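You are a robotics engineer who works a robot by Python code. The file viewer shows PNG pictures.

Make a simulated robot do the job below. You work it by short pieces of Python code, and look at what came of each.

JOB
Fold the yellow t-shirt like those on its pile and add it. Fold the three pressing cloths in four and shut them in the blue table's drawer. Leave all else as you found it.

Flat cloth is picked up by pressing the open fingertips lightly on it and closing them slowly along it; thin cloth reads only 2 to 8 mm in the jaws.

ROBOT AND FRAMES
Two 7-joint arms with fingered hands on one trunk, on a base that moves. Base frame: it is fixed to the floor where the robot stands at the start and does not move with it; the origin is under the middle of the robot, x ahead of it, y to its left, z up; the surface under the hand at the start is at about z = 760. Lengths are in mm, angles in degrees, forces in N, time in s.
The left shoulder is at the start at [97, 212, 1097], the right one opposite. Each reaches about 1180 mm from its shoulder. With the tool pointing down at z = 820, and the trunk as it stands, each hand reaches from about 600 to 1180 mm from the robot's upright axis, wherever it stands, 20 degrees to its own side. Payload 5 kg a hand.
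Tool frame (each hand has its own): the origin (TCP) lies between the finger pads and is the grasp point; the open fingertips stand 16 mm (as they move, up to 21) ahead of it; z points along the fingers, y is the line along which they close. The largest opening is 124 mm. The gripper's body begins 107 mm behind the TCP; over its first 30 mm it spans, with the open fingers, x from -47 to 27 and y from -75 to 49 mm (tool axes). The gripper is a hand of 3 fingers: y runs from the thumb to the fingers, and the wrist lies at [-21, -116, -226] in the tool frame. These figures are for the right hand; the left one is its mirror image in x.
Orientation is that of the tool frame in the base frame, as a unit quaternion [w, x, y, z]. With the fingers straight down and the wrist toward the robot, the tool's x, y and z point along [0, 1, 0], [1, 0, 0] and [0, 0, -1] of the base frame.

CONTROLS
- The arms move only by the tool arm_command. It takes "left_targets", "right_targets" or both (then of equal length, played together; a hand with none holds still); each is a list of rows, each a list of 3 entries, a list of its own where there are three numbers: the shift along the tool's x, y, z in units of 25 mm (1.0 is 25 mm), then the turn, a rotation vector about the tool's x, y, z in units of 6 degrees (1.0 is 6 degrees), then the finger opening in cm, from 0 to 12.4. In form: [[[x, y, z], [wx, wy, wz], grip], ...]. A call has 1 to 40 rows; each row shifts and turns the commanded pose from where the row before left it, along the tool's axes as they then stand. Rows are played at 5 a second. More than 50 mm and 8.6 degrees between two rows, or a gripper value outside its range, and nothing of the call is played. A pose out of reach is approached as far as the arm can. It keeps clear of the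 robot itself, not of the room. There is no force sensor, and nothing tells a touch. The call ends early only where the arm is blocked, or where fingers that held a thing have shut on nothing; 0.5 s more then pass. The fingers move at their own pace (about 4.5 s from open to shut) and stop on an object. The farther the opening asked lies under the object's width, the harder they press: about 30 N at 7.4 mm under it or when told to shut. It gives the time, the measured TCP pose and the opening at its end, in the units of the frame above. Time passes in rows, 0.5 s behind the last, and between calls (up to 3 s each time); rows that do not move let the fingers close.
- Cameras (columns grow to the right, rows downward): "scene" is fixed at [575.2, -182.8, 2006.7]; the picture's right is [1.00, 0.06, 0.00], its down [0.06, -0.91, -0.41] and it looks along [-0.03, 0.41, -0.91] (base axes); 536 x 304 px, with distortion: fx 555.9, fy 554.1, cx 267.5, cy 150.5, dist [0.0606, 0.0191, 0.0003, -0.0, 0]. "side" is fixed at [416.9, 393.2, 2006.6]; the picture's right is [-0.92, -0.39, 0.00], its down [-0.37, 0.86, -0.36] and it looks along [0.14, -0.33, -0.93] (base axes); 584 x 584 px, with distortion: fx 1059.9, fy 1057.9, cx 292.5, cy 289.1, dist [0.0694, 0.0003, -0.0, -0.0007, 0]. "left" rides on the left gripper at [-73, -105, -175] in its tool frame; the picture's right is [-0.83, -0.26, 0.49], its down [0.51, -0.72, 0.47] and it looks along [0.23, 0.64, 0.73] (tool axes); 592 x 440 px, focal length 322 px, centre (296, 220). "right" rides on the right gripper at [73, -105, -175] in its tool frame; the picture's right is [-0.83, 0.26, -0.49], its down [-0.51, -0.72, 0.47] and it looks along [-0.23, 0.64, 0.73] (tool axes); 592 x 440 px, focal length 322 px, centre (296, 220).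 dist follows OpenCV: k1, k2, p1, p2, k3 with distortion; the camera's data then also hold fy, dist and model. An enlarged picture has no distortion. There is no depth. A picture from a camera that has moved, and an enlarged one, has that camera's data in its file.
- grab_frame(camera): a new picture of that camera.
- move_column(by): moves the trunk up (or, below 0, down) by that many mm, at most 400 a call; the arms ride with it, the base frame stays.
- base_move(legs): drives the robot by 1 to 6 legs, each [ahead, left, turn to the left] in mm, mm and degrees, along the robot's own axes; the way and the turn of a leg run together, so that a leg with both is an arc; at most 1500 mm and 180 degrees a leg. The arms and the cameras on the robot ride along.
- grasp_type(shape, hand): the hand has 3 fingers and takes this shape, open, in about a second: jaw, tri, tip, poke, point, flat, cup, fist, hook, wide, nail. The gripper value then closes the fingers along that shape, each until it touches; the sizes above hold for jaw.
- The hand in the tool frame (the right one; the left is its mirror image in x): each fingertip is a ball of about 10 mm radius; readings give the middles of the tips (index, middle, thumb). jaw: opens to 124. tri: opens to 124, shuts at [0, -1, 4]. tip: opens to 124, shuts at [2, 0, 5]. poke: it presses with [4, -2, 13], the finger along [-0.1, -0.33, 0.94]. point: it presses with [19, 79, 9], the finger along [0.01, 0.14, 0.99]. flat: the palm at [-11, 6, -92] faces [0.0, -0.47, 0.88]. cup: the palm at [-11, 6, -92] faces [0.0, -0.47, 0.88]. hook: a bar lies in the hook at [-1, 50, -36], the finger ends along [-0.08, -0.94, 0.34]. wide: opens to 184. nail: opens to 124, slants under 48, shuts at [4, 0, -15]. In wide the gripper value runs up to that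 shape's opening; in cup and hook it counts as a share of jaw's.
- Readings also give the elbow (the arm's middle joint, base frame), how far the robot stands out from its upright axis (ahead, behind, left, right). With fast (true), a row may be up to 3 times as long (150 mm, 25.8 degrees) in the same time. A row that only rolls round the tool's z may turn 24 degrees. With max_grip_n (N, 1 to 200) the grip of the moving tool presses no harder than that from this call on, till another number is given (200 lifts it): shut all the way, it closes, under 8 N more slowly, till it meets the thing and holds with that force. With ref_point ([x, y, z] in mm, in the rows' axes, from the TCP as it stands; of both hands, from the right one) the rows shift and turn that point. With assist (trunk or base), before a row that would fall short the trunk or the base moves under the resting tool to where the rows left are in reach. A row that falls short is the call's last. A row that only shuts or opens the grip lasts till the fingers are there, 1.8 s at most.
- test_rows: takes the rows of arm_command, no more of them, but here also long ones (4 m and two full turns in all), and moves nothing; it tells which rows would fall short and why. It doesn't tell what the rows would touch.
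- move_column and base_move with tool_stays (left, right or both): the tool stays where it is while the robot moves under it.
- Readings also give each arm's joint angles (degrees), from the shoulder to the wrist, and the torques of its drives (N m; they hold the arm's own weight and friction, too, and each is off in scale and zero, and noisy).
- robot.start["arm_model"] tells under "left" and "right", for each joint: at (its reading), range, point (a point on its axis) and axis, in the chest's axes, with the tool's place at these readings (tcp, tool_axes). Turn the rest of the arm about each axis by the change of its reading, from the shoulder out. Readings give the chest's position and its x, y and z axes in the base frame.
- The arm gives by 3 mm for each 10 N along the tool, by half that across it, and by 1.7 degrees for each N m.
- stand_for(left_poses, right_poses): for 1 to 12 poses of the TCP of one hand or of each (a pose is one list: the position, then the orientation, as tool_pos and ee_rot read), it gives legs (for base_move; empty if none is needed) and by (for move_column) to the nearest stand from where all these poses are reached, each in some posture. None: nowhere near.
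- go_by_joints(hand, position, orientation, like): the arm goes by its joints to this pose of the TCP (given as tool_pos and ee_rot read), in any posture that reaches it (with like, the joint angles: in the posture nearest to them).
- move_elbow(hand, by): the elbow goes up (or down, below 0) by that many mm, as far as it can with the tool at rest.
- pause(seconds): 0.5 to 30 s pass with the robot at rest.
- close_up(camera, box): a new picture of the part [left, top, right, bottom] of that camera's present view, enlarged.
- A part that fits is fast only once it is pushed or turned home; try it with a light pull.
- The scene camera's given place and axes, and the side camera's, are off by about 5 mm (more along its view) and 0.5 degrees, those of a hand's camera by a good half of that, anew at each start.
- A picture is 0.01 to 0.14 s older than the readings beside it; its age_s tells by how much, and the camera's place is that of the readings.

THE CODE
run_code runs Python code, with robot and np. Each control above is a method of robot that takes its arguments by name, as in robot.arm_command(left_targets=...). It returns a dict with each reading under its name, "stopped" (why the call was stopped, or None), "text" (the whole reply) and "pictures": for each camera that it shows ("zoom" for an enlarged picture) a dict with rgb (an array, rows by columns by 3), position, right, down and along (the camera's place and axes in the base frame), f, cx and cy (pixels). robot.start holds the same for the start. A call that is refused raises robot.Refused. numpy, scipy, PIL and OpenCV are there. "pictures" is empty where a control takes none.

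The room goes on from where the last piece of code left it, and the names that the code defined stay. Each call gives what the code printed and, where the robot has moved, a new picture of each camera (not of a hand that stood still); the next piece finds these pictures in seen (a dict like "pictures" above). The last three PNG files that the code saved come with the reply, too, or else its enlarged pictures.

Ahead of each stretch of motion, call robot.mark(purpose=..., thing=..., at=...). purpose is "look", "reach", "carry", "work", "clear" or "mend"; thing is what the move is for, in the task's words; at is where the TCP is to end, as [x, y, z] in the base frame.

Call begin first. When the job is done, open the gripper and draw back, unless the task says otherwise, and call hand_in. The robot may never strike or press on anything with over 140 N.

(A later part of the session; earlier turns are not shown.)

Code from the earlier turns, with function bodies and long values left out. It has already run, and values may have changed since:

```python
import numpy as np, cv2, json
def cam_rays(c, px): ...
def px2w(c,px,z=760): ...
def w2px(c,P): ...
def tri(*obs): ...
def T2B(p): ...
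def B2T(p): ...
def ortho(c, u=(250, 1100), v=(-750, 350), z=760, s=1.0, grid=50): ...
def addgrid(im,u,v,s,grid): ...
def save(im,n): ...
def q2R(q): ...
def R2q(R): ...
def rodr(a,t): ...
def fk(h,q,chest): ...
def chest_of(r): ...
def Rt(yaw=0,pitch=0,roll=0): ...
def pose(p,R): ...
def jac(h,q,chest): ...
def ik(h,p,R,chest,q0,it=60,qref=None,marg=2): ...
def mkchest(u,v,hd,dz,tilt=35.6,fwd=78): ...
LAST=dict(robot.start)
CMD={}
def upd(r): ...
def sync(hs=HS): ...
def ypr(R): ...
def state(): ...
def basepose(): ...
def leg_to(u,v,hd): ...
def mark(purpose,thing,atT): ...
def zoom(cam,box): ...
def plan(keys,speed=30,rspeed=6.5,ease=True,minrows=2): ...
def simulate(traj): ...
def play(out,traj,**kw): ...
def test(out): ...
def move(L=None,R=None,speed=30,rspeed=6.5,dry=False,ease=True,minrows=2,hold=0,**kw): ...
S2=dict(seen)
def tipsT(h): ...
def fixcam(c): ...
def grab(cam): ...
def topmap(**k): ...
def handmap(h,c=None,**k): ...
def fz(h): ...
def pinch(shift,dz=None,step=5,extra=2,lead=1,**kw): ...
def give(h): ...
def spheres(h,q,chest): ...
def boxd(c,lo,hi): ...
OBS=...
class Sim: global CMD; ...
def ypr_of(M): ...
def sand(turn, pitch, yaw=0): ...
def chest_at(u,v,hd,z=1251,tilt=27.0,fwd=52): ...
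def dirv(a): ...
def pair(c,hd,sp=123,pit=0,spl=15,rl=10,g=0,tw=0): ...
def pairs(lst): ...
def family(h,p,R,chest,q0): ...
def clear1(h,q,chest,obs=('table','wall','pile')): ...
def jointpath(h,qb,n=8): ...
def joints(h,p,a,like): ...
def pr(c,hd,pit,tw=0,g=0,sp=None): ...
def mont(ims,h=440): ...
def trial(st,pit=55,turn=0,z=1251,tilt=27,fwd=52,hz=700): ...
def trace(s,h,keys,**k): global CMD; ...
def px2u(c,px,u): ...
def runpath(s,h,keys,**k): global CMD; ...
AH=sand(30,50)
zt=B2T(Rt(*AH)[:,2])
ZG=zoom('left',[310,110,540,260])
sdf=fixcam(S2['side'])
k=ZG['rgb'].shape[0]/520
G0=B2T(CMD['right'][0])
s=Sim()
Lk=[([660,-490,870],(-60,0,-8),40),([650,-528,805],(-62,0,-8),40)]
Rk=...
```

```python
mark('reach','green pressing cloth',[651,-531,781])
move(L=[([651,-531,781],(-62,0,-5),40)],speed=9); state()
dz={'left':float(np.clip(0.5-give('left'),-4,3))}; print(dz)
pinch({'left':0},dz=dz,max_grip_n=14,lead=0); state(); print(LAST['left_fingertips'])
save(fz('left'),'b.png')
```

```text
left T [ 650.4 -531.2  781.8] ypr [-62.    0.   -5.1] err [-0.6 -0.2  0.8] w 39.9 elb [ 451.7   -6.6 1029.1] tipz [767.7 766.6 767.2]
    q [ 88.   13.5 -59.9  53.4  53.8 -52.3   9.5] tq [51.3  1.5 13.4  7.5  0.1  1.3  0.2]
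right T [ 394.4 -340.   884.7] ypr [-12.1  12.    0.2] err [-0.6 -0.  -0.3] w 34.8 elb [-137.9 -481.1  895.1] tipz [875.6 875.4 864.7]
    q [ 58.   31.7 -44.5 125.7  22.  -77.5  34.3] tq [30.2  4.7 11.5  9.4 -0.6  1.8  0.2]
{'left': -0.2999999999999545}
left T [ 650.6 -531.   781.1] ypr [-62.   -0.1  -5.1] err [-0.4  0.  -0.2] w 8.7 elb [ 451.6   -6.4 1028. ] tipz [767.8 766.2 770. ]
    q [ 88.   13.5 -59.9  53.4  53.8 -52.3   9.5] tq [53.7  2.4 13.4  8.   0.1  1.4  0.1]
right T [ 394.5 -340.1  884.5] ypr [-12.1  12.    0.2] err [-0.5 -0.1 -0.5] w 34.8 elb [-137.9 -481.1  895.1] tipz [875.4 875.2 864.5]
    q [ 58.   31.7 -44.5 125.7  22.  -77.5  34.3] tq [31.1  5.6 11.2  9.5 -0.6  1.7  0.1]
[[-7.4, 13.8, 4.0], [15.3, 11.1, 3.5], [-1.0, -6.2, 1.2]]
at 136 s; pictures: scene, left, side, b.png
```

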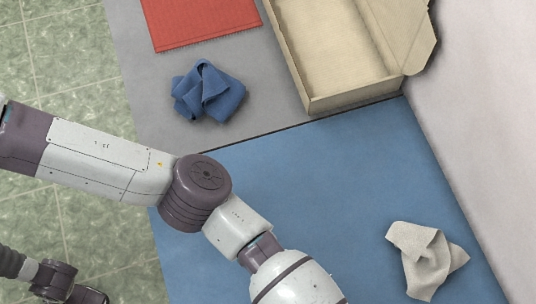

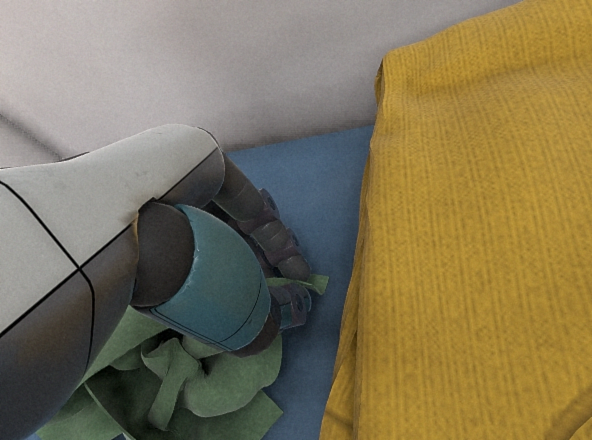

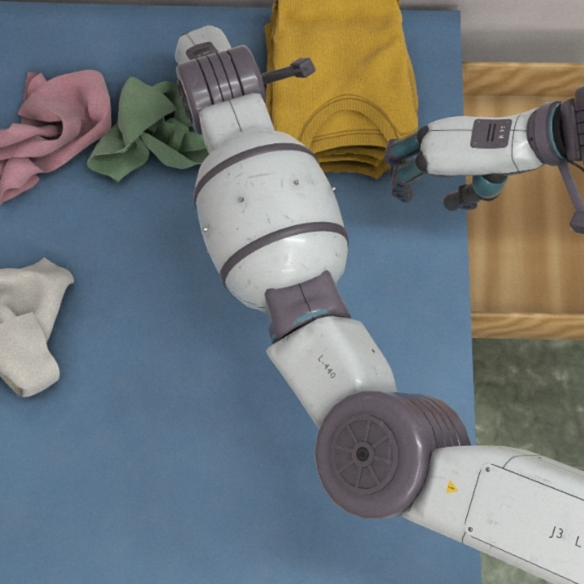

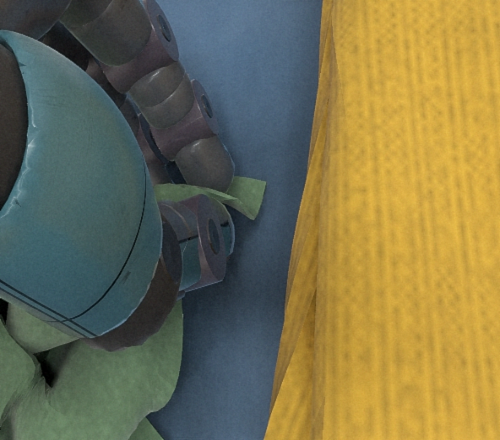

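```python
Lk=[([672,-505,880],(-60,5,-12),0),([690,-440,1050],(-55,22,-25),0),([660,-280,1170],(-50,38,-30),0),([620,-130,1185],(-45,42,-30),0)]
s=Sim(); trace(s,'left',Lk,speed=[24,36,38,30])
```

```text
[ 654. -529.  790.] [ 88.  14. -60.  54.  54. -53.  10.] 0.1 [ 455.   -3. 1031.] 113
[ 659. -525.  810.] [ 89.  15. -58.  56.  55. -54.  10.] 0.0 [ 461.    6. 1035.] 132
[ 663. -519.  831.] [ 89.  17. -57.  58.  56. -54.  11.] 0.0 [ 468.   18. 1038.] 152
[ 668. -512.  855.] [ 89.  19. -56.  61.  57. -55.  12.] 0.0 [ 475.   32. 1040.] 174
[ 672. -505.  880.] [ 89.  21. -55.  64.  58. -55.  14.] 0.0 [ 481.   47. 1043.] 197
[ 676. -496.  910.] [ 88.  23. -53.  68.  59. -55.  16.] 0.0 [ 487.   65. 1044.] 212
[ 681. -486.  943.] [ 88.  25. -51.  72.  59. -54.  19.] 0.0 [ 493.   86. 1045.] 213
[ 685. -474.  979.] [ 87.  28. -48.  76.  59. -53.  23.] 0.0 [ 497.  108. 1044.] 212
[ 688. -460. 1013.] [ 86.  30. -46.  81.  58. -51.  27.] 0.0 [ 500.  130. 1043.] 211
[ 690. -444. 1044.] [ 85.  33. -44.  85.  55. -50.  32.] 0.0 [ 501.  152. 1041.] 209
[ 689. -424. 1071.] [ 83.  35. -42.  90.  53. -50.  37.] 0.0 [ 501.  174. 1039.] 207
[ 685. -398. 1099.] [ 81.  38. -39.  96.  50. -50.  42.] 0.0 [ 500.  203. 1036.] 204
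[ 679. -367. 1125.] [ 79.  41. -36. 102.  47. -49.  47.] 0.0 [ 496.  233. 1034.] 202
[ 672. -334. 1148.] [ 76.  44. -33. 107.  44. -50.  52.] 0.0 [ 490.  264. 1032.] 200
[ 665. -302. 1164.] [ 73.  47. -30. 112.  42. -50.  56.] 0.0 [ 483.  295. 1032.] 200
[ 658. -272. 1171.] [ 70.  51. -27. 116.  40. -50.  59.] 0.0 [ 475.  324. 1033.] 201
[ 652. -244. 1176.] [ 67.  54. -25. 119.  39. -50.  61.] 0.0 [ 465.  354. 1036.] 204
[ 645. -216. 1180.] [ 63.  57. -21. 123.  38. -49.  64.] 0.0 [ 454.  383. 1041.] 209
[ 637. -188. 1182.] [ 59.  60. -18. 126.  37. -48.  67.] 0.0 [ 441.  414. 1050.] 218
[ 629. -160. 1184.] [ 54.  64. -13. 129.  36. -47.  70.] 0.0 [ 427.  446. 1063.] 231
[ 623. -140. 1185.] [ 49.  67.  -9. 131.  36. -46.  73.] 0.0 [ 414.  471. 1077.] 245
[ 620. -130. 1185.] [ 46.  69.  -7. 132.  36. -45.  74.] 0.0 [ 408.  482. 1084.] 252
at 136 s; pictures: none, as the robot has not moved
```

```python
mark('carry','green pressing cloth',[640,-170,1185])
Lk[-1]=([640,-170,1185],(-45,38,-30),0)
move(L=Lk,speed=[24,36,38,30],hold=2); state()
```

```text
left T [ 640.2 -170.3 1184.7] ypr [-45.3  38.2 -30.2] err [ 0.2 -0.3 -0.3] w 9.0 elb [ 439.8  432.  1072. ] tipz [1183.1 1169.9 1171.1]
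    q [ 59.1  63.5 -17.3 125.9  41.4 -48.8  66.7] tq [28.1 20.4 18.2  3.5 -0.8  1.8  0.2]
right T [ 394.6 -340.3  884.3] ypr [-12.1  12.    0.2] err [-0.4 -0.3 -0.7] w 34.8 elb [-138.6 -481.   894.9] tipz [875.2 875.  864.3]
    q [ 57.9  31.7 -44.5 125.7  22.  -77.4  34.3] tq [30.9  4.6 10.9  9.2 -0.6  1.6  0.2]
at 141 s; pictures: scene, left, side
```

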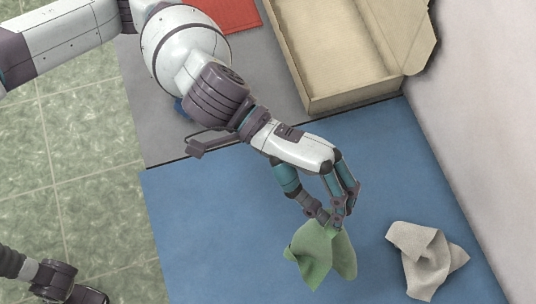

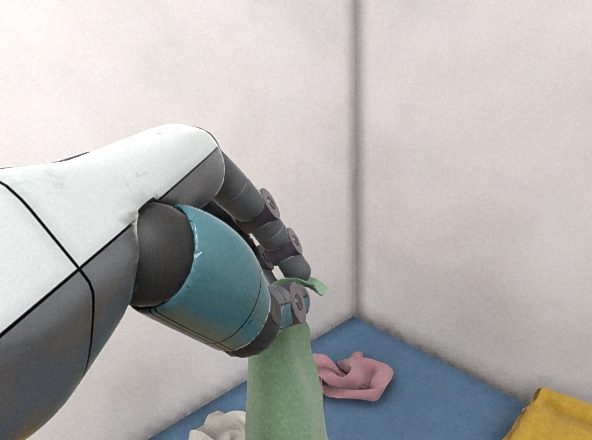

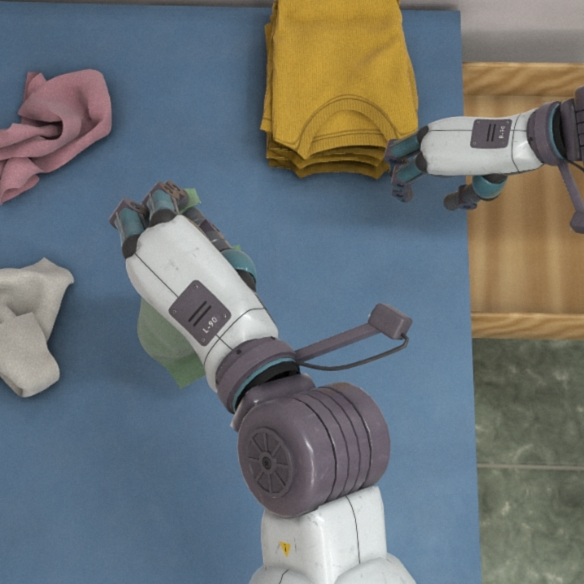

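```python
cr=grab('right'); zs=zoom('scene',[260,190,390,304]); zz=zoom('side',[110,260,250,400])
save(cv2.resize(cr['rgb'],None,fx=1.5,fy=1.5),'a.png'); save(mont([zs['rgb'],zz['rgb']],560),'b.png')
```

```text
at 144 s; pictures: a.png, b.png
```

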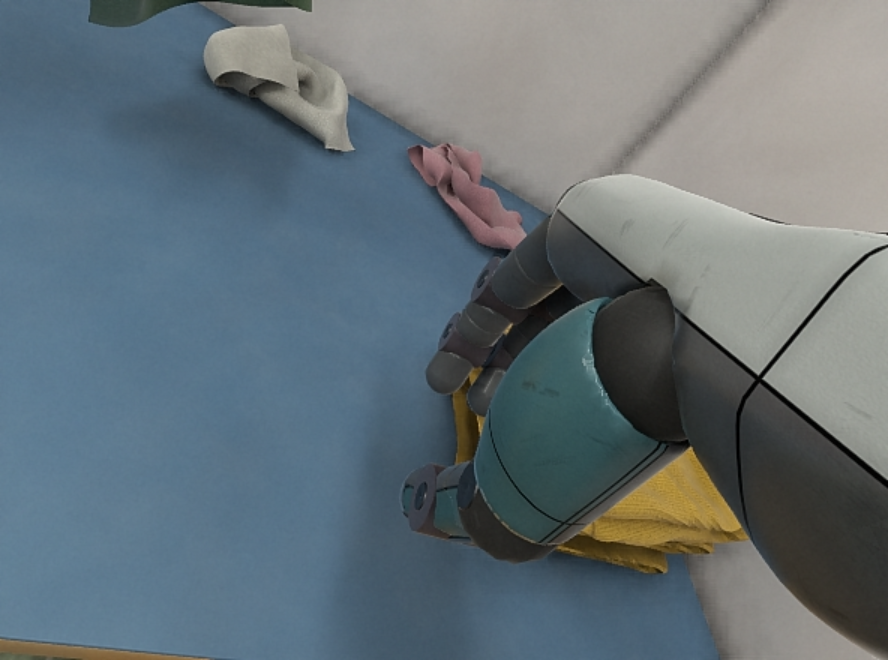

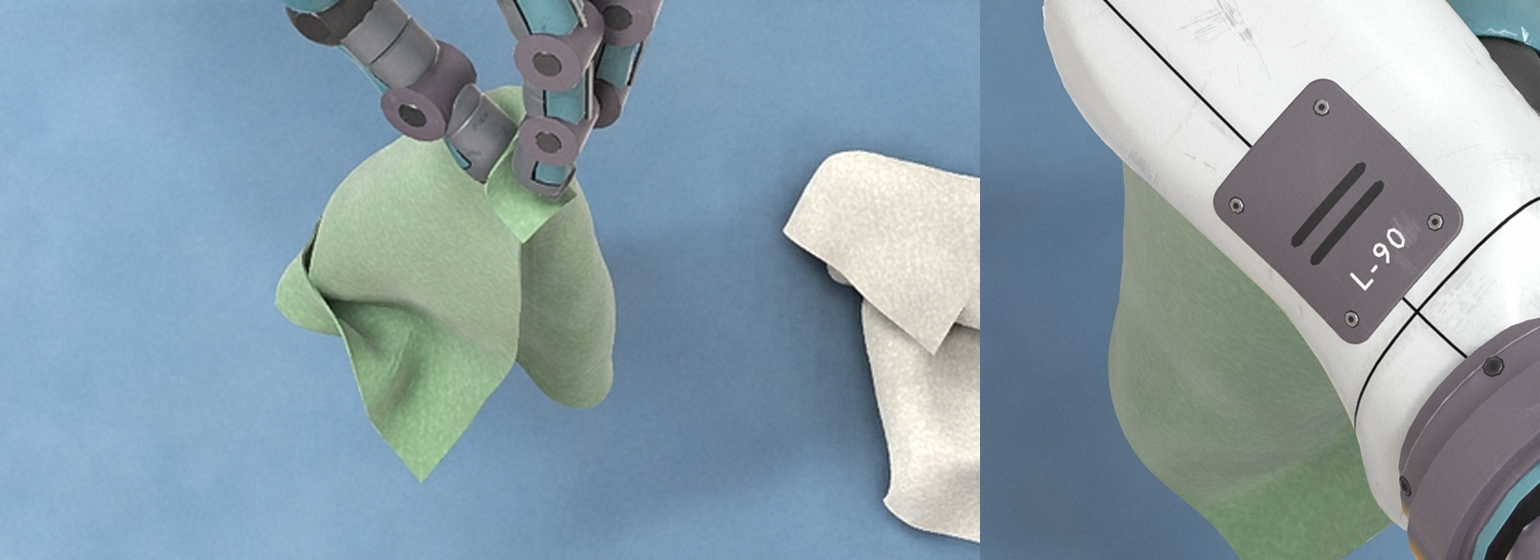

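```python
cs=fixcam(grab('scene')); cd=fixcam(grab('side'))
k=zs['rgb'].shape[0]/560
for b in ([208,7.5],[59,15]):
    X,e=tri((fixcam(zs),np.array([421,481])*k),(cr,b)); print(B2T(X),e)
    X,e=tri((cd,[180,387]),(cr,b)); print('  side',B2T(X),e)
zr=zoom('right',[40,0,240,60]); save(zr['rgb'],'a.png')
```

```text
[ 610.8 -217.   942. ] [2.0, 2.0]
  side [ 678.6 -153.   904.6] [59.5, 59.5]
[ 604.1 -161.3  873.9] [49.7, 49.7]
  side [668.1 -96.2 846. ] [13.3, 13.3]
at 144 s; pictures: a.png
```

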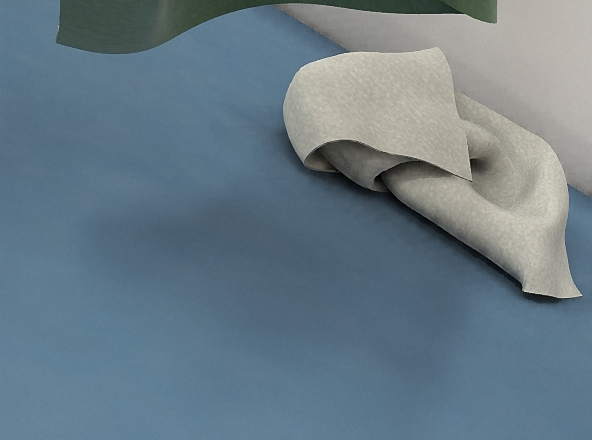

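```python
AR=(-18,15,35); CN=np.array([611,-217,942.]); zt=B2T(Rt(*AR)[:,2]); print(zt)
mark('reach','green pressing cloth',list(CN-zt*85))
Rk=[([470,-320,985],(-15,18,15),70),(CN-zt*85,AR,70)]
s=Sim(); s.move(R=Rk)
move(R=Rk,speed=[32,25]); state()
cr=grab('right'); save(cv2.resize(cr['rgb'],None,fx=2,fy=2,interpolation=cv2.INTER_CUBIC),'a.png')
zs=zoom('scene',[260,200,380,304]); save(cv2.resize(zs['rgb'],None,fx=2,fy=2,interpolation=cv2.INTER_CUBIC),'b.png')
```

```text
[ 0.4  0.4 -0.8]
 10 rows | 
     right err 0.3 lim (np.float64(18.0), 4) q [ 65.  10. -36. 109.  30. -71.  49.] elb [  27. -393.  887.]
left T [ 640.2 -170.4 1184.7] ypr [-45.3  38.2 -30.1] err [ 0.2 -0.4 -0.3] w 9.0 elb [ 439.8  432.  1072. ] tipz [1183.1 1169.9 1171.1]
    q [ 59.1  63.5 -17.3 125.9  41.4 -48.8  66.6] tq [27.2 21.3 18.7  3.2 -0.8  1.9  0.2]
right T [ 574.8 -255.  1008.5] ypr [-18.1  14.9  35.1] err [-0.7 -0.  -0.8] w 68.7 elb [  21.3 -414.2  899.1] tipz [1008.4  994.8  985.9]
    q [ 67.1  12.3 -39.  108.7  31.1 -69.3  52.2] tq [39.3 -4.8  9.6 10.4 -0.1  2.2  0.1]
at 147 s; pictures: scene, right, side, a.png, b.png
```

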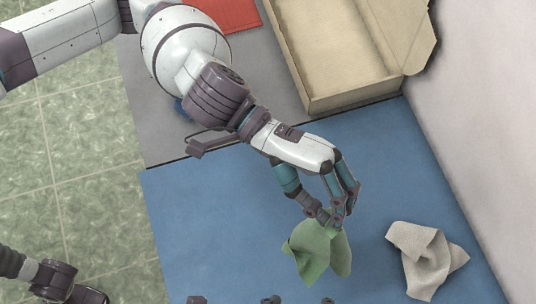

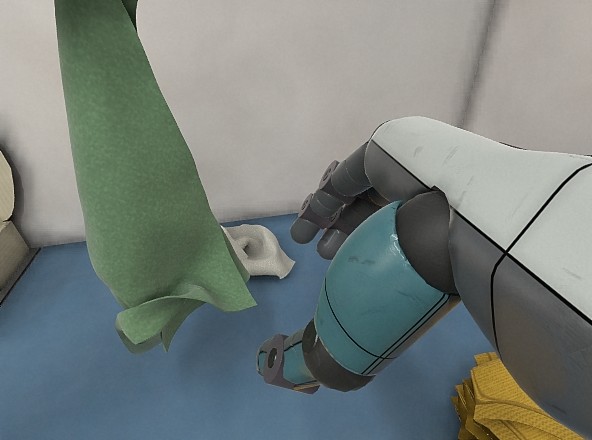

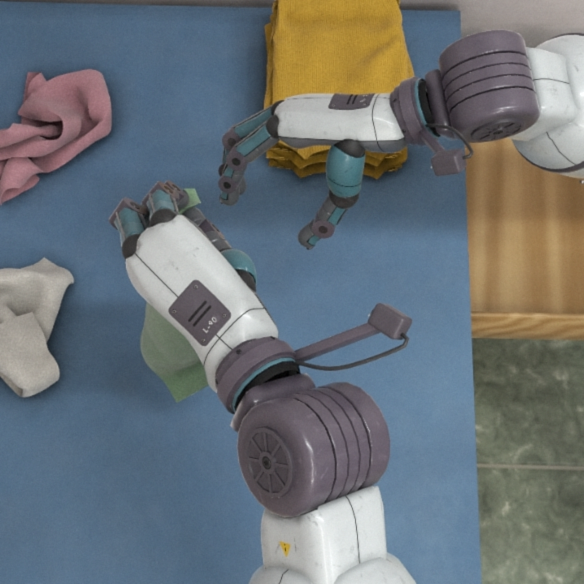

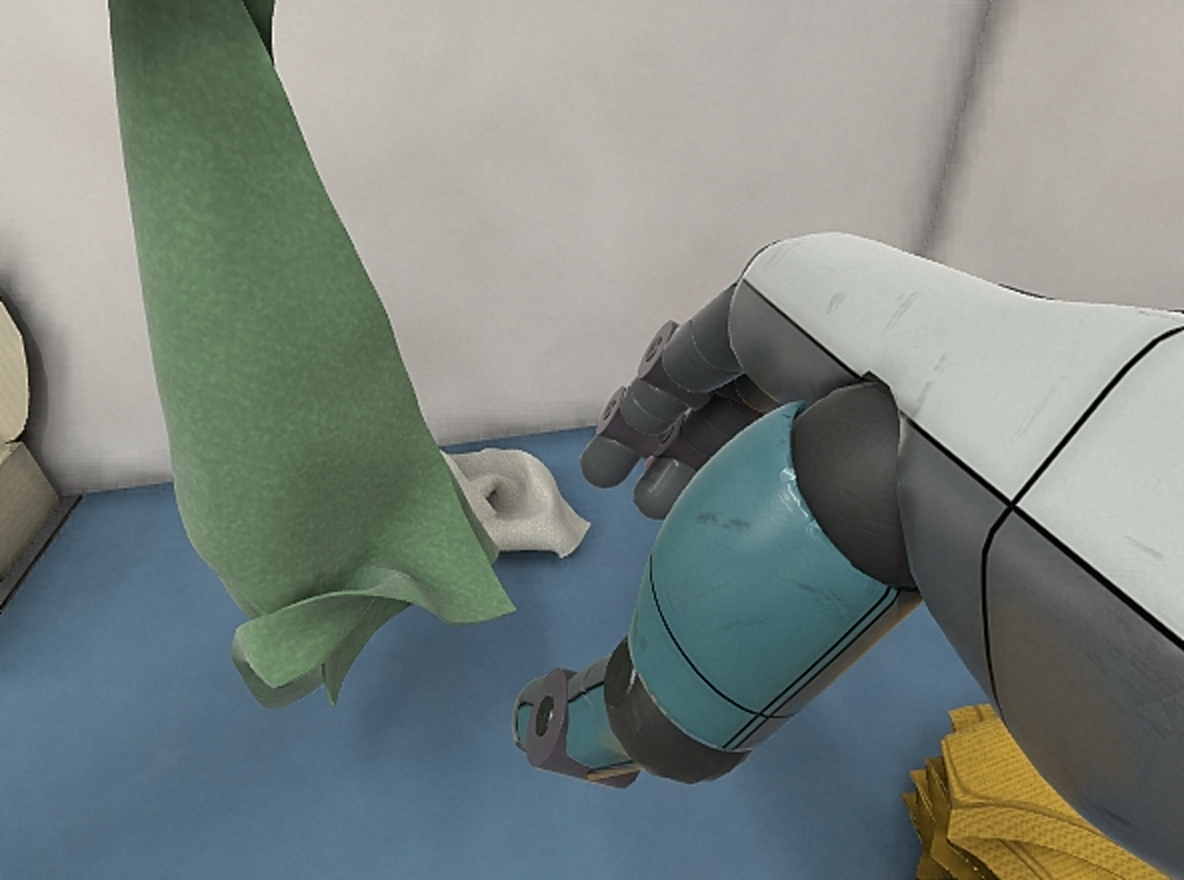

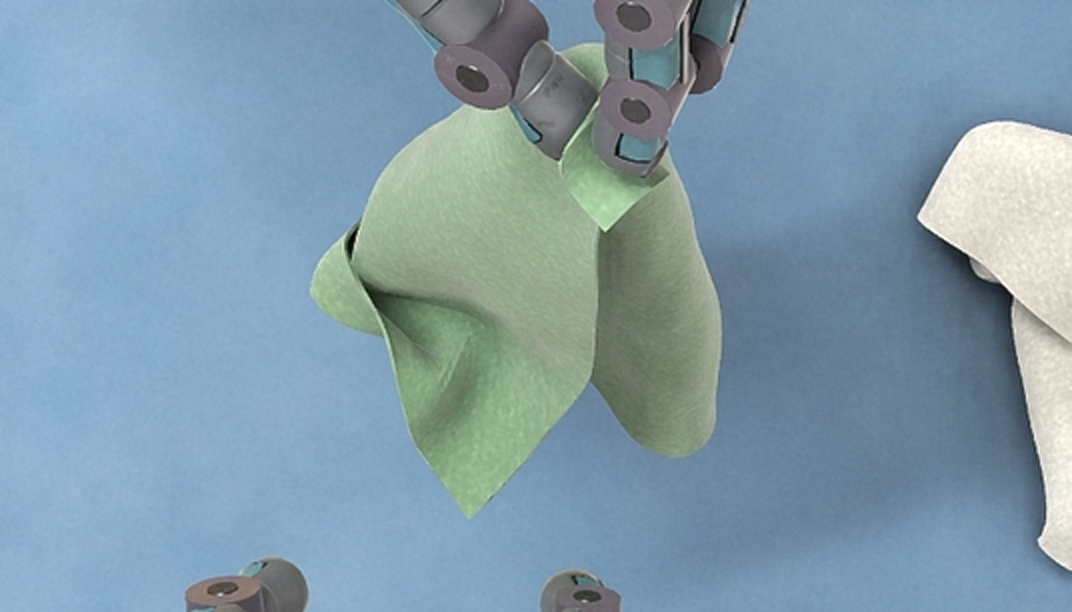

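```python
zsf=fixcam(zs)
for n,a,b in [('tip',[469,518],[514,611]),('edgeR',[591,378],[440,447]),('edgeL',[412,430],[415,580])]:
    X,e=tri((zsf,np.array(a)/2),(cr,np.array(b)/2)); print(n,B2T(X),e)
def greenmask(im):
    h=cv2.cvtColor(im,cv2.COLOR_RGB2HSV); return (h[...,0]>35)&(h[...,0]<80)&(h[...,1]>45)
for i in range(3):
    c=zoom('right',[180,220,300,340]); m=greenmask(c['rgb']); ys,xs=np.nonzero(m); j=np.argmax(xs+0.5*ys); print(xs[j],ys[j])
save(c['rgb'],'a.png')
```

```text
tip [ 603.5 -223.   965.9] [1.5, 1.5]
edgeR [ 646.1 -203.1 1019.4] [1.3, 1.3]
edgeL [ 591.5 -195.1 1003.1] [1.7, 1.7]
587 425
588 424
588 424
at 147 s; pictures: a.png
```

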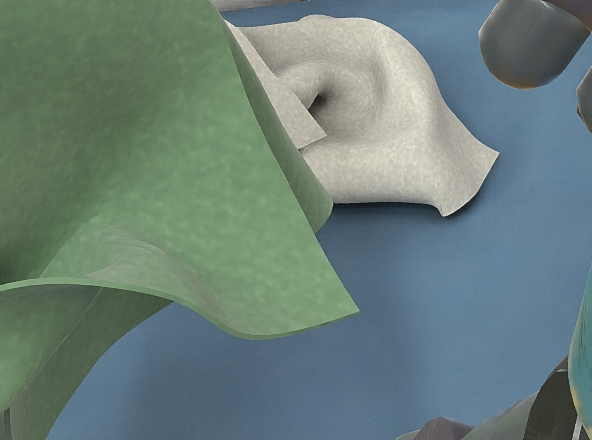

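```python
TIP=np.array([603.5,-223,966]); bis=np.array([0.02,0.68,0.73]); P=TIP+bis*19+zt*8
mark('reach','green pressing cloth',list(P))
move(R=[(P-zt*35,AR,66),(P,AR,66)],speed=[16,11]); state()
save(np.hstack([fz('right'),cv2.resize(zoom('scene',[270,230,370,304])['rgb'],(770,440))]),'a.png')
```

```text
left T [ 640.2 -170.3 1184.7] ypr [-45.3  38.2 -30.1] err [ 0.2 -0.3 -0.3] w 9.0 elb [ 439.8  432.  1072. ] tipz [1183.1 1169.9 1171.1]
    q [ 59.1  63.5 -17.3 125.9  41.4 -48.8  66.6] tq [26.8 20.7 18.8  3.5 -0.8  1.9  0.1]
right T [ 606.9 -206.6  972.6] ypr [-18.2  14.9  35.1] err [-0.3 -0.  -0.9] w 66.0 elb [  38.7 -416.8  912.9] tipz [972.6 958.8 949.6]
    q [ 70.   11.8 -48.7 104.5  26.9 -63.4  60.1] tq [39.9 -5.5 11.9 10.9 -0.4  2.2  0.1]
at 150 s; pictures: scene, right, side, a.png
```

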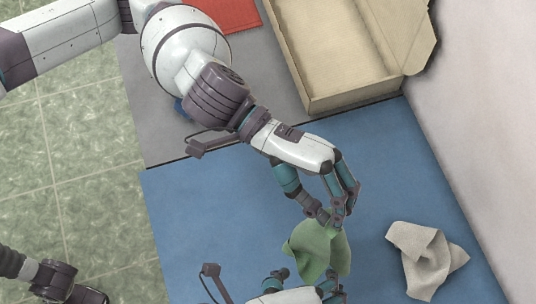

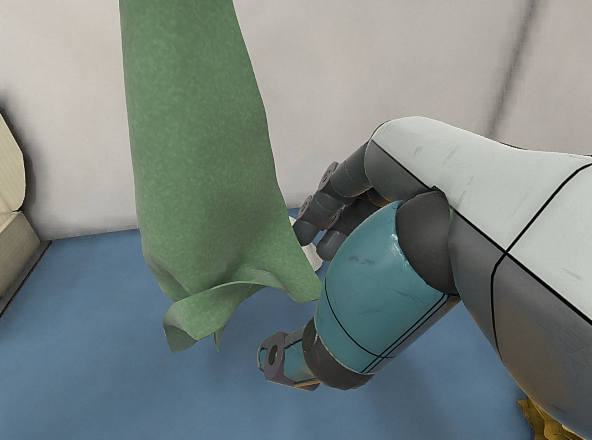

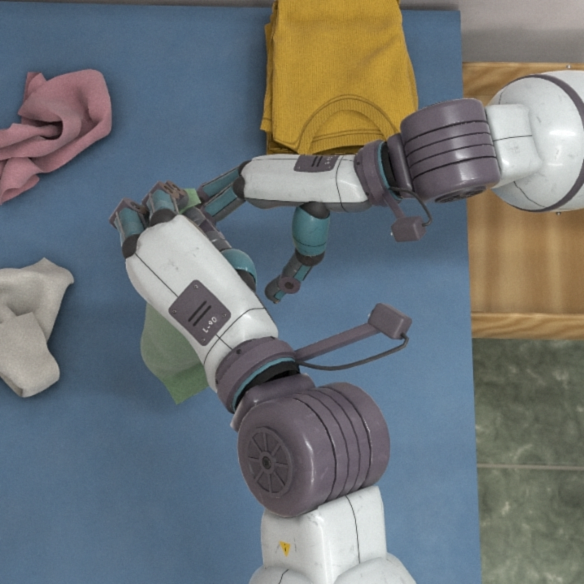

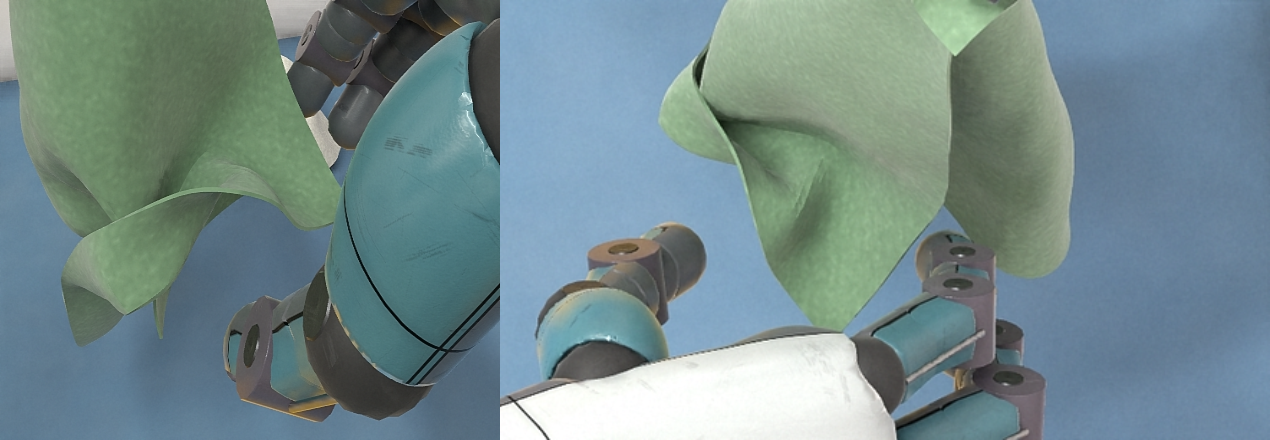

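```python
def grip(g,rows=3,**kw):
    out={h:[[[0,0,0],[0,0,0],g[h]/10]]*rows for h in g}; traj={h:[(CMD[h][0],CMD[h][1],g[h]/10)]*rows for h in g}
    return play(out,traj,**kw)
mark('reach','green pressing cloth',list(P))
yt=B2T(Rt(*AR)[:,1])
move(R=[(P+yt*4,AR,40)],speed=2,minrows=4,ease=False,max_grip_n=14)
grip({'right':0},rows=2,max_grip_n=14); state(); print(LAST['right_fingertips'])
save(np.hstack([fz('right'),cv2.resize(zoom('scene',[270,230,370,304])['rgb'],(770,440))]),'a.png')
```

```text
left T [ 640.2 -170.2 1184.8] ypr [-45.3  38.2 -30.1] err [ 0.2 -0.2 -0.2] w 9.0 elb [ 439.8  432.  1072. ] tipz [1183.2 1170.  1171.2]
    q [ 59.1  63.5 -17.3 125.9  41.4 -48.8  66.6] tq [27.7 19.7 18.4  3.2 -0.9  1.8  0.2]
right T [ 610.6 -208.   973.6] ypr [-18.2  14.9  35.1] err [-0.1  0.3 -0.8] w 0.0 elb [  41.7 -416.9  914.1] tipz [965.2 952.2 957.9]
    q [ 70.3  11.6 -48.7 103.9  27.  -63.2  59.8] tq [40.9 -6.1 11.4 10.6 -0.3  2.2  0.1]
[[7.9, 7.7, 5.8], [-15.3, -1.4, 2.9], [-0.7, -9.3, 4.2]]
at 155 s; pictures: scene, right, side, a.png
```

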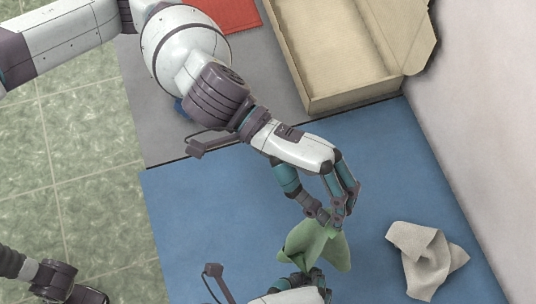

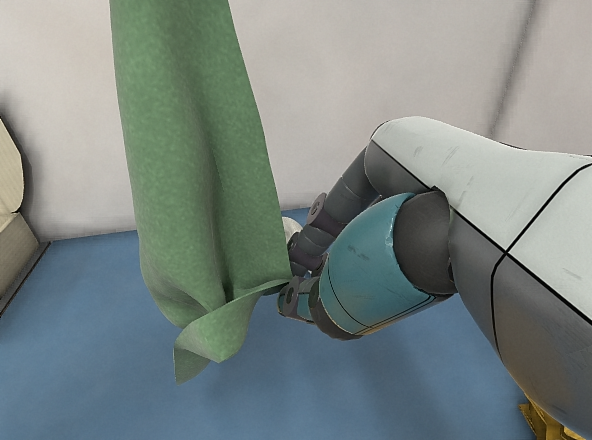

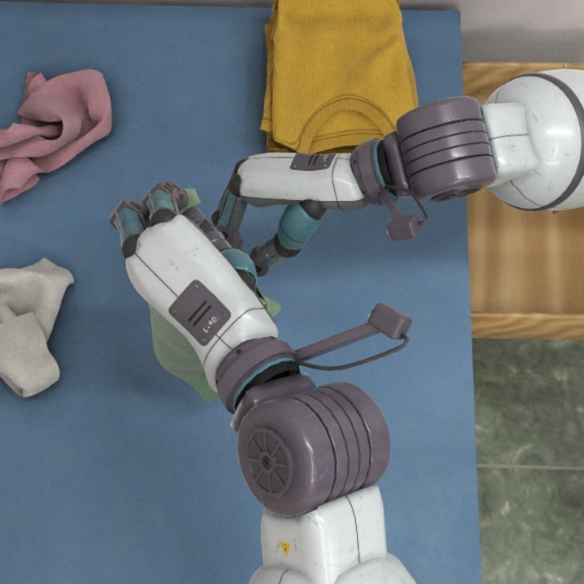

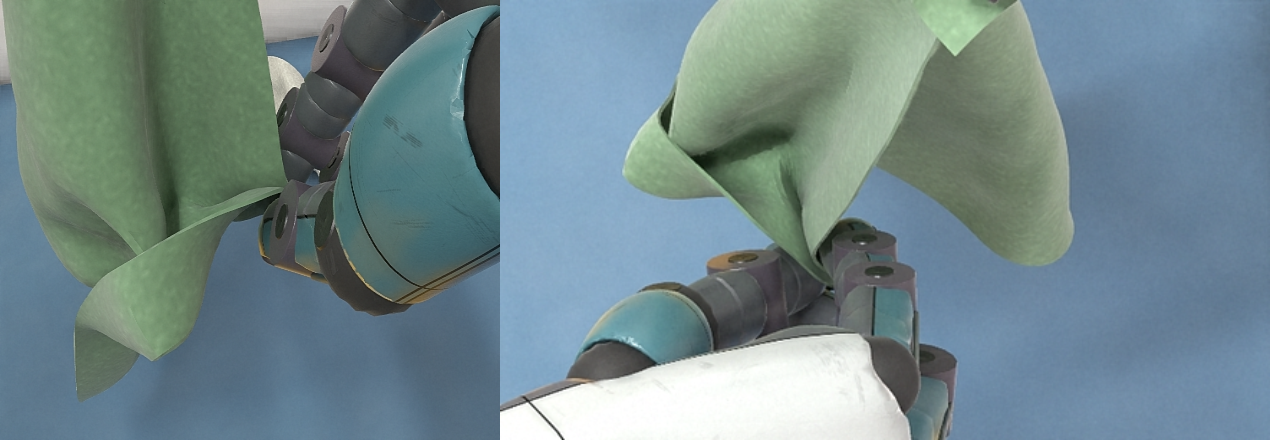

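```python
HD=-12
def two(c,sp,aL,aR,g=0,hd=None,dzl=2.5):
    hd=HD if hd is None else hd
    c=np.array(c,float); n=dirv(hd+90)
    return (list(c+n*sp/2+[0,0,dzl]),(hd+aL[0],)+tuple(aL[1:]),g),(list(c-n*sp/2-[0,0,dzl]),(hd+aR[0],)+tuple(aR[1:]),g)
mark('carry','green pressing cloth',[600,-110,1070])
a,b=two([600,-110,1075],195,(0,25,-30),(15,20,0))
Lk=[([635,-85,1150],(-32,32,-30),0),a]; Rk=[([592,-215,1015],(-8,18,20),0),b]
s=Sim(); s.move(L=Lk,R=Rk,speed=20)
move(L=Lk,R=Rk,speed=20,hold=2); state()
```

```text
12 rows | 
     left err 0.3 lim (np.float64(4.0), 4) q [ 19.  70.  11. 140.  25. -67.  92.] elb [ 349.  537. 1083.]
     right err 0.3 lim (np.float64(34.0), 4) q [ 89.  15. -58. 110.  34. -74.  36.] elb [  92. -483. 1037.]
left T [ 620.5  -14.5 1077.3] ypr [-11.9  24.9 -29.9] err [ 0.3  0.2 -0.2] w 9.0 elb [ 348.7  535.1 1077.9] tipz [1072.9 1060.7 1065.1]
    q [ 18.9  69.5  11.4 139.7  24.8 -67.5  90.9] tq [17.  25.3 16.9  4.1 -1.3  1.1  0.2]
right T [ 580.  -205.1 1071.8] ypr [ 2.8 19.9  0.3] err [ 0.2  0.3 -0.7] w 0.0 elb [  91.7 -483.3 1037. ] tipz [1059.  1058.5 1054.7]
    q [ 88.7  14.9 -58.  109.5  34.2 -73.8  36.8] tq [43.1 -3.9 15.   5.3 -0.7  1.7  0.2]
at 159 s; pictures: scene, right, left, side
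```

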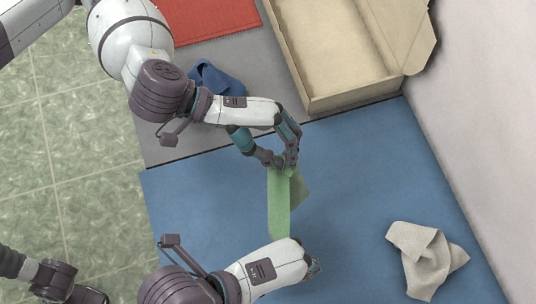

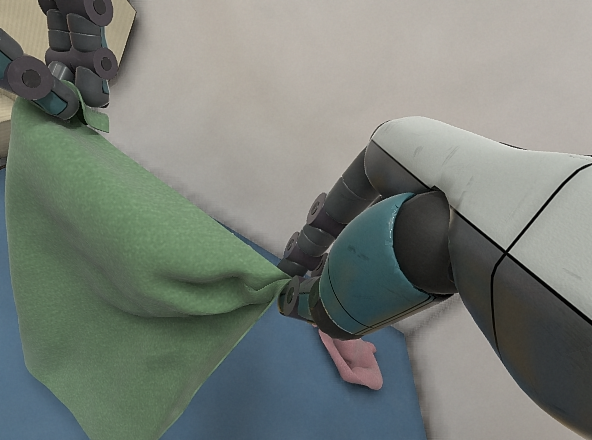

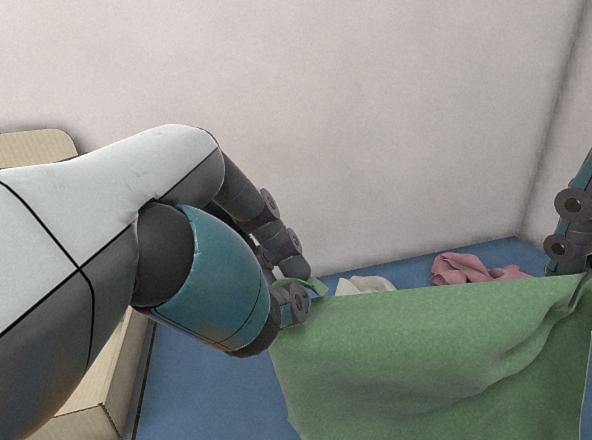

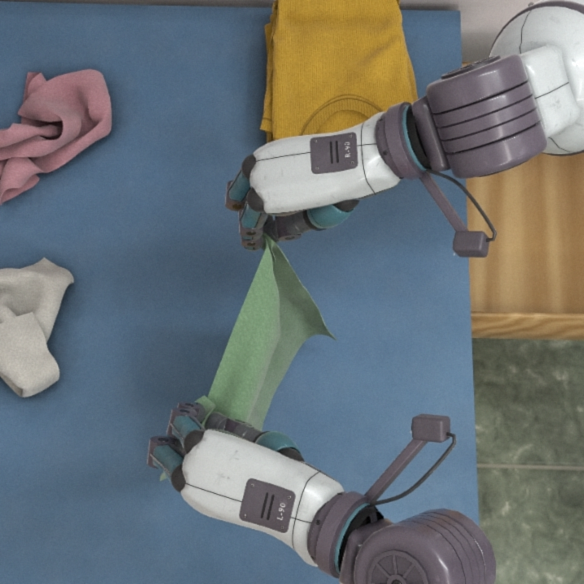

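```python
zs=fixcam(zoom('scene',[230,140,350,260])); zd=fixcam(zoom('side',[130,220,400,490])); cr=grab('right')
save(mont([zs['rgb'],zd['rgb']],584),'a.png'); print(zs['rgb'].shape)
cs=fixcam(grab('scene')); cd=fixcam(grab('side'))
X,e=tri((cs,[310,194]),(cd,[161,481]));print(B2T(X),e)
for z in (800,820,840): print(B2T(px2w(cd,[[334,337]],z)))
```

```text
(306, 536, 3)
[692.9  -5.6 826. ] [1.9, 1.9]
[[ 499.9 -188.   800. ]]
[[ 500.6 -181.3  820. ]]
[[ 501.2 -174.6  840. ]]
at 162 s; pictures: a.png
```

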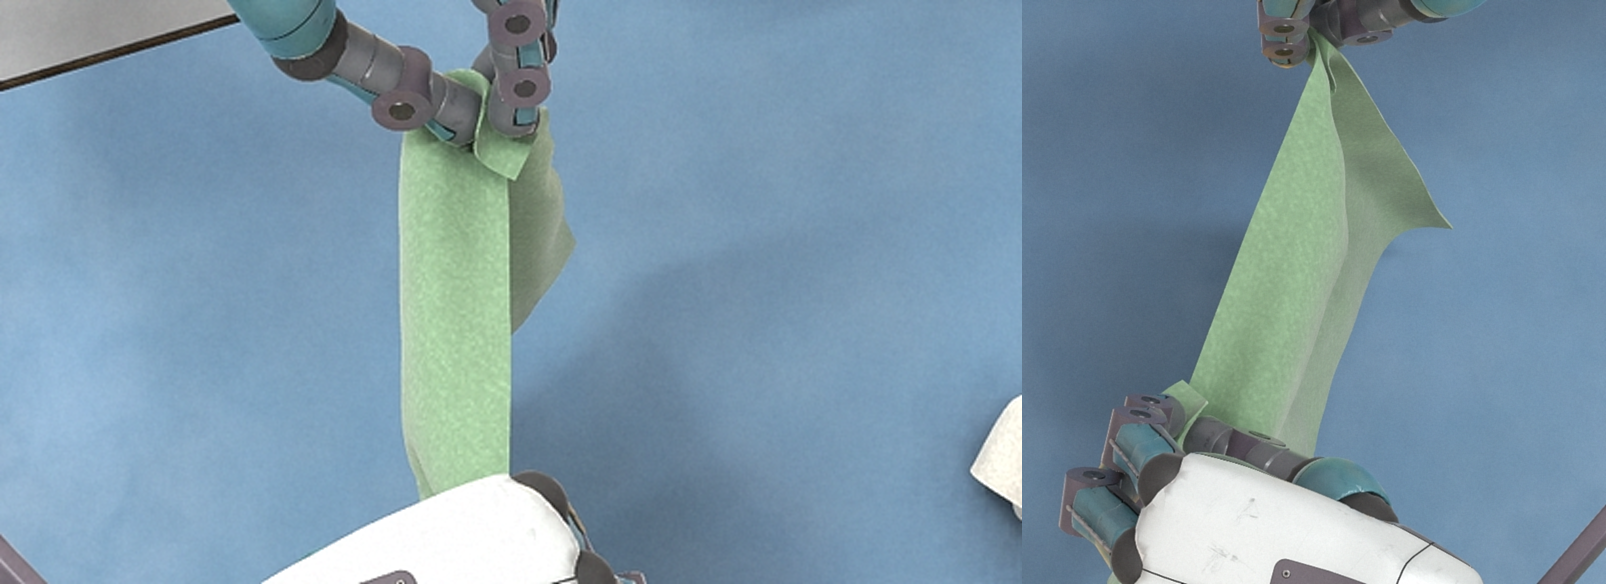

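```python
HD=-18; F=dirv(HD); C0=np.array([720,-195,0.])
def at(d,z): return C0+F*d+[0,0,z]
ks=[two(at(0,1045),195,(3,22,-28),(15,18,0)),two(at(-25,1008),195,(3,20,-26),(15,16,0)),two(at(-100,980),195,(3,17,-24),(15,14,0)),two(at(-175,925),195,(3,13,-22),(15,10,0)),two(at(-235,868),195,(3,8,-20),(15,6,0))]
L,R=pairs(ks); s=Sim(); s.move(L=L,R=R,speed=[28,18,22,22,20])
```

```text
22 rows | 
     left err 0.3 lim (np.float64(6.0), 4) q [ 23.  75. -19. 138.  19. -62.  94.] elb [ 362.  534. 1101.]
     right err 0.3 lim (np.float64(28.0), 4) q [ 75.  23. -66. 116.  27. -78.  43.] elb [  -9. -488.  949.]
at 162 s; pictures: none, as the robot has not moved
```

```python
mark('work','green pressing cloth',list(at(-235,868)))
move(L=L,R=R,speed=[28,18,22,22,20]); state()
save(topmap(u=(380,820),v=(-400,80),s=2,z=763,grid=40),'a.png')
```

```text
left T [526.9 -29.7 869.6] ypr [-14.9   8.1 -19.8] err [ 0.2 -0.1 -0.9] w 9.0 elb [ 324.7  529.6 1032. ] tipz [860.2 852.8 857.8]
    q [ 16.4  65.   -8.4 137.9  20.6 -65.2  83.1] tq [15.1 23.1 15.5  6.5 -1.   1.1  0. ]
right T [ 466.  -215.   864.8] ypr [-3.2  6.4  0.1] err [-0.3  0.2 -0.7] w 0.0 elb [ -11.2 -485.1  945. ] tipz [849.9 851.7 849.4]
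    q [ 74.1  22.9 -65.1 116.5  26.1 -77.8  42.5] tq [37.2 -1.3 13.8  8.3 -0.5  1.3  0.1]
at 167 s; pictures: scene, right, left, side, a.png
```

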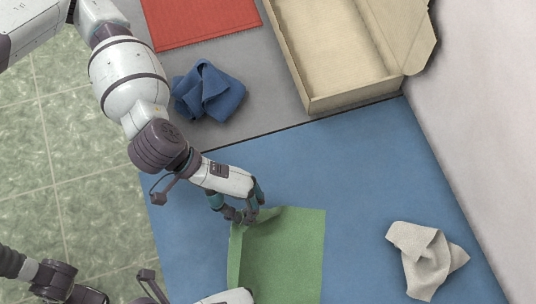

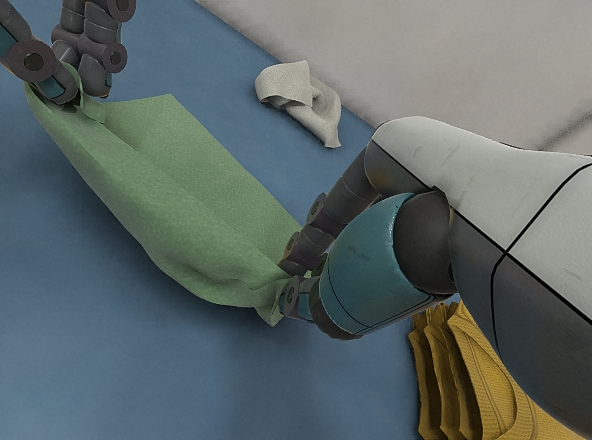

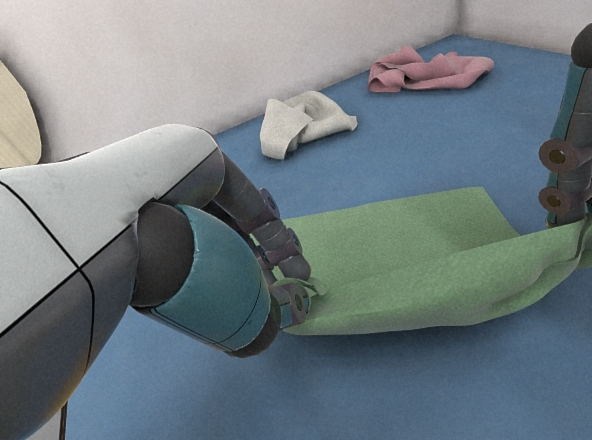

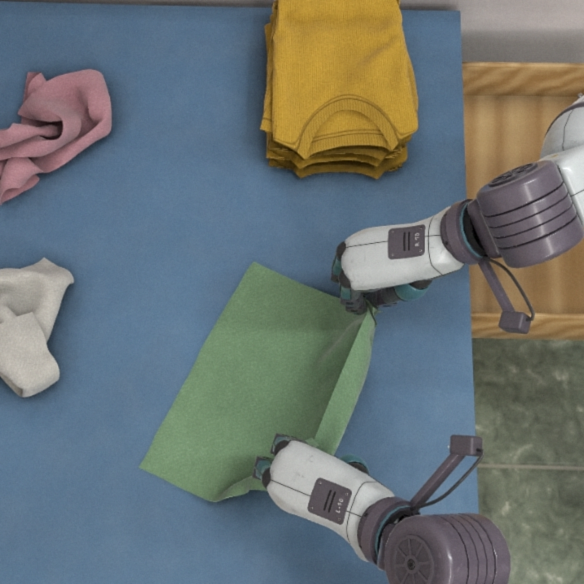

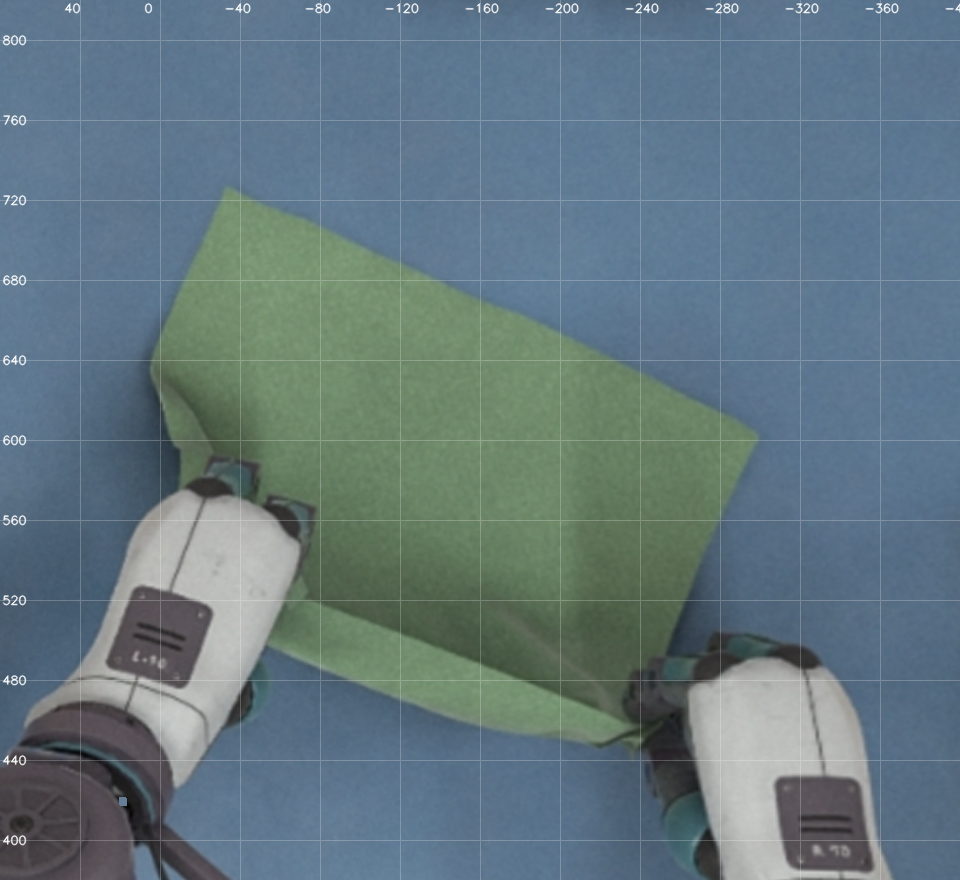

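```python
FL=np.array([727,-33,0.]);FR=np.array([603,-299,0.]); f=dirv(-25);n=dirv(65)
def fk_(dl,dr,z,aL,aR,g=0,il=62,ir=33): return (list(FL-il*n+dl*f+[0,0,z+3]),aL,g),(list(FR+ir*n+dr*f+[0,0,z-3]),aR,g)
ks=[fk_(-140,-128,872,(-10,5,-20),(3,4,0)),fk_(-88,-78,858,(-2,0,-20),(10,0,-3)),fk_(-45,-36,822,(4,-6,-18),(18,-4,-5)),fk_(-30,-22,795,(6,-8,-16),(20,-5,-5))]
L,R=pairs(ks); s=Sim(); s.move(L=L,R=R,speed=18)
mark('work','green pressing cloth',L[-1][0])
move(L=L,R=R,speed=[18,18,16,11]); state()
save(topmap(u=(380,820),v=(-400,80),s=2,z=765,grid=40),'a.png'); save(np.hstack([fz('left'),fz('right')]),'b.png')
```

```text
12 rows | 
     left err 0.2 lim (np.float64(7.0), 4) q [ 45.  50. -23. 110.  31. -79.  77.] elb [386. 392. 951.]
     right err 0.2 lim (np.float64(29.0), 4) q [ 85.  12. -70.  82.  49. -65.   5.] elb [  95. -454.  999.]
left T [673.9 -76.6 797.8] ypr [  5.9  -8.  -15.8] err [ 0.3 -0.1 -0.2] w 9.0 elb [384.6 390.5 949. ] tipz [784.2 779.5 787.5]
    q [ 44.8  49.9 -22.3 109.6  30.2 -79.4  76.7] tq [27.8 21.1 17.6  8.3 -1.1  0.8  0.1]
right T [ 596.5 -259.2  791.4] ypr [19.9 -4.9 -5. ] err [-0.5  0.6 -0.6] w 0.0 elb [  95.2 -453.2  998. ] tipz [774.3 778.8 778.7]
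    q [ 84.5  12.1 -69.9  82.1  48.9 -64.8   5.2] tq [46.  -4.3 14.4  8.6 -0.1  1.2  0.2]
at 170 s; pictures: scene, right, left, side, a.png, b.png
```

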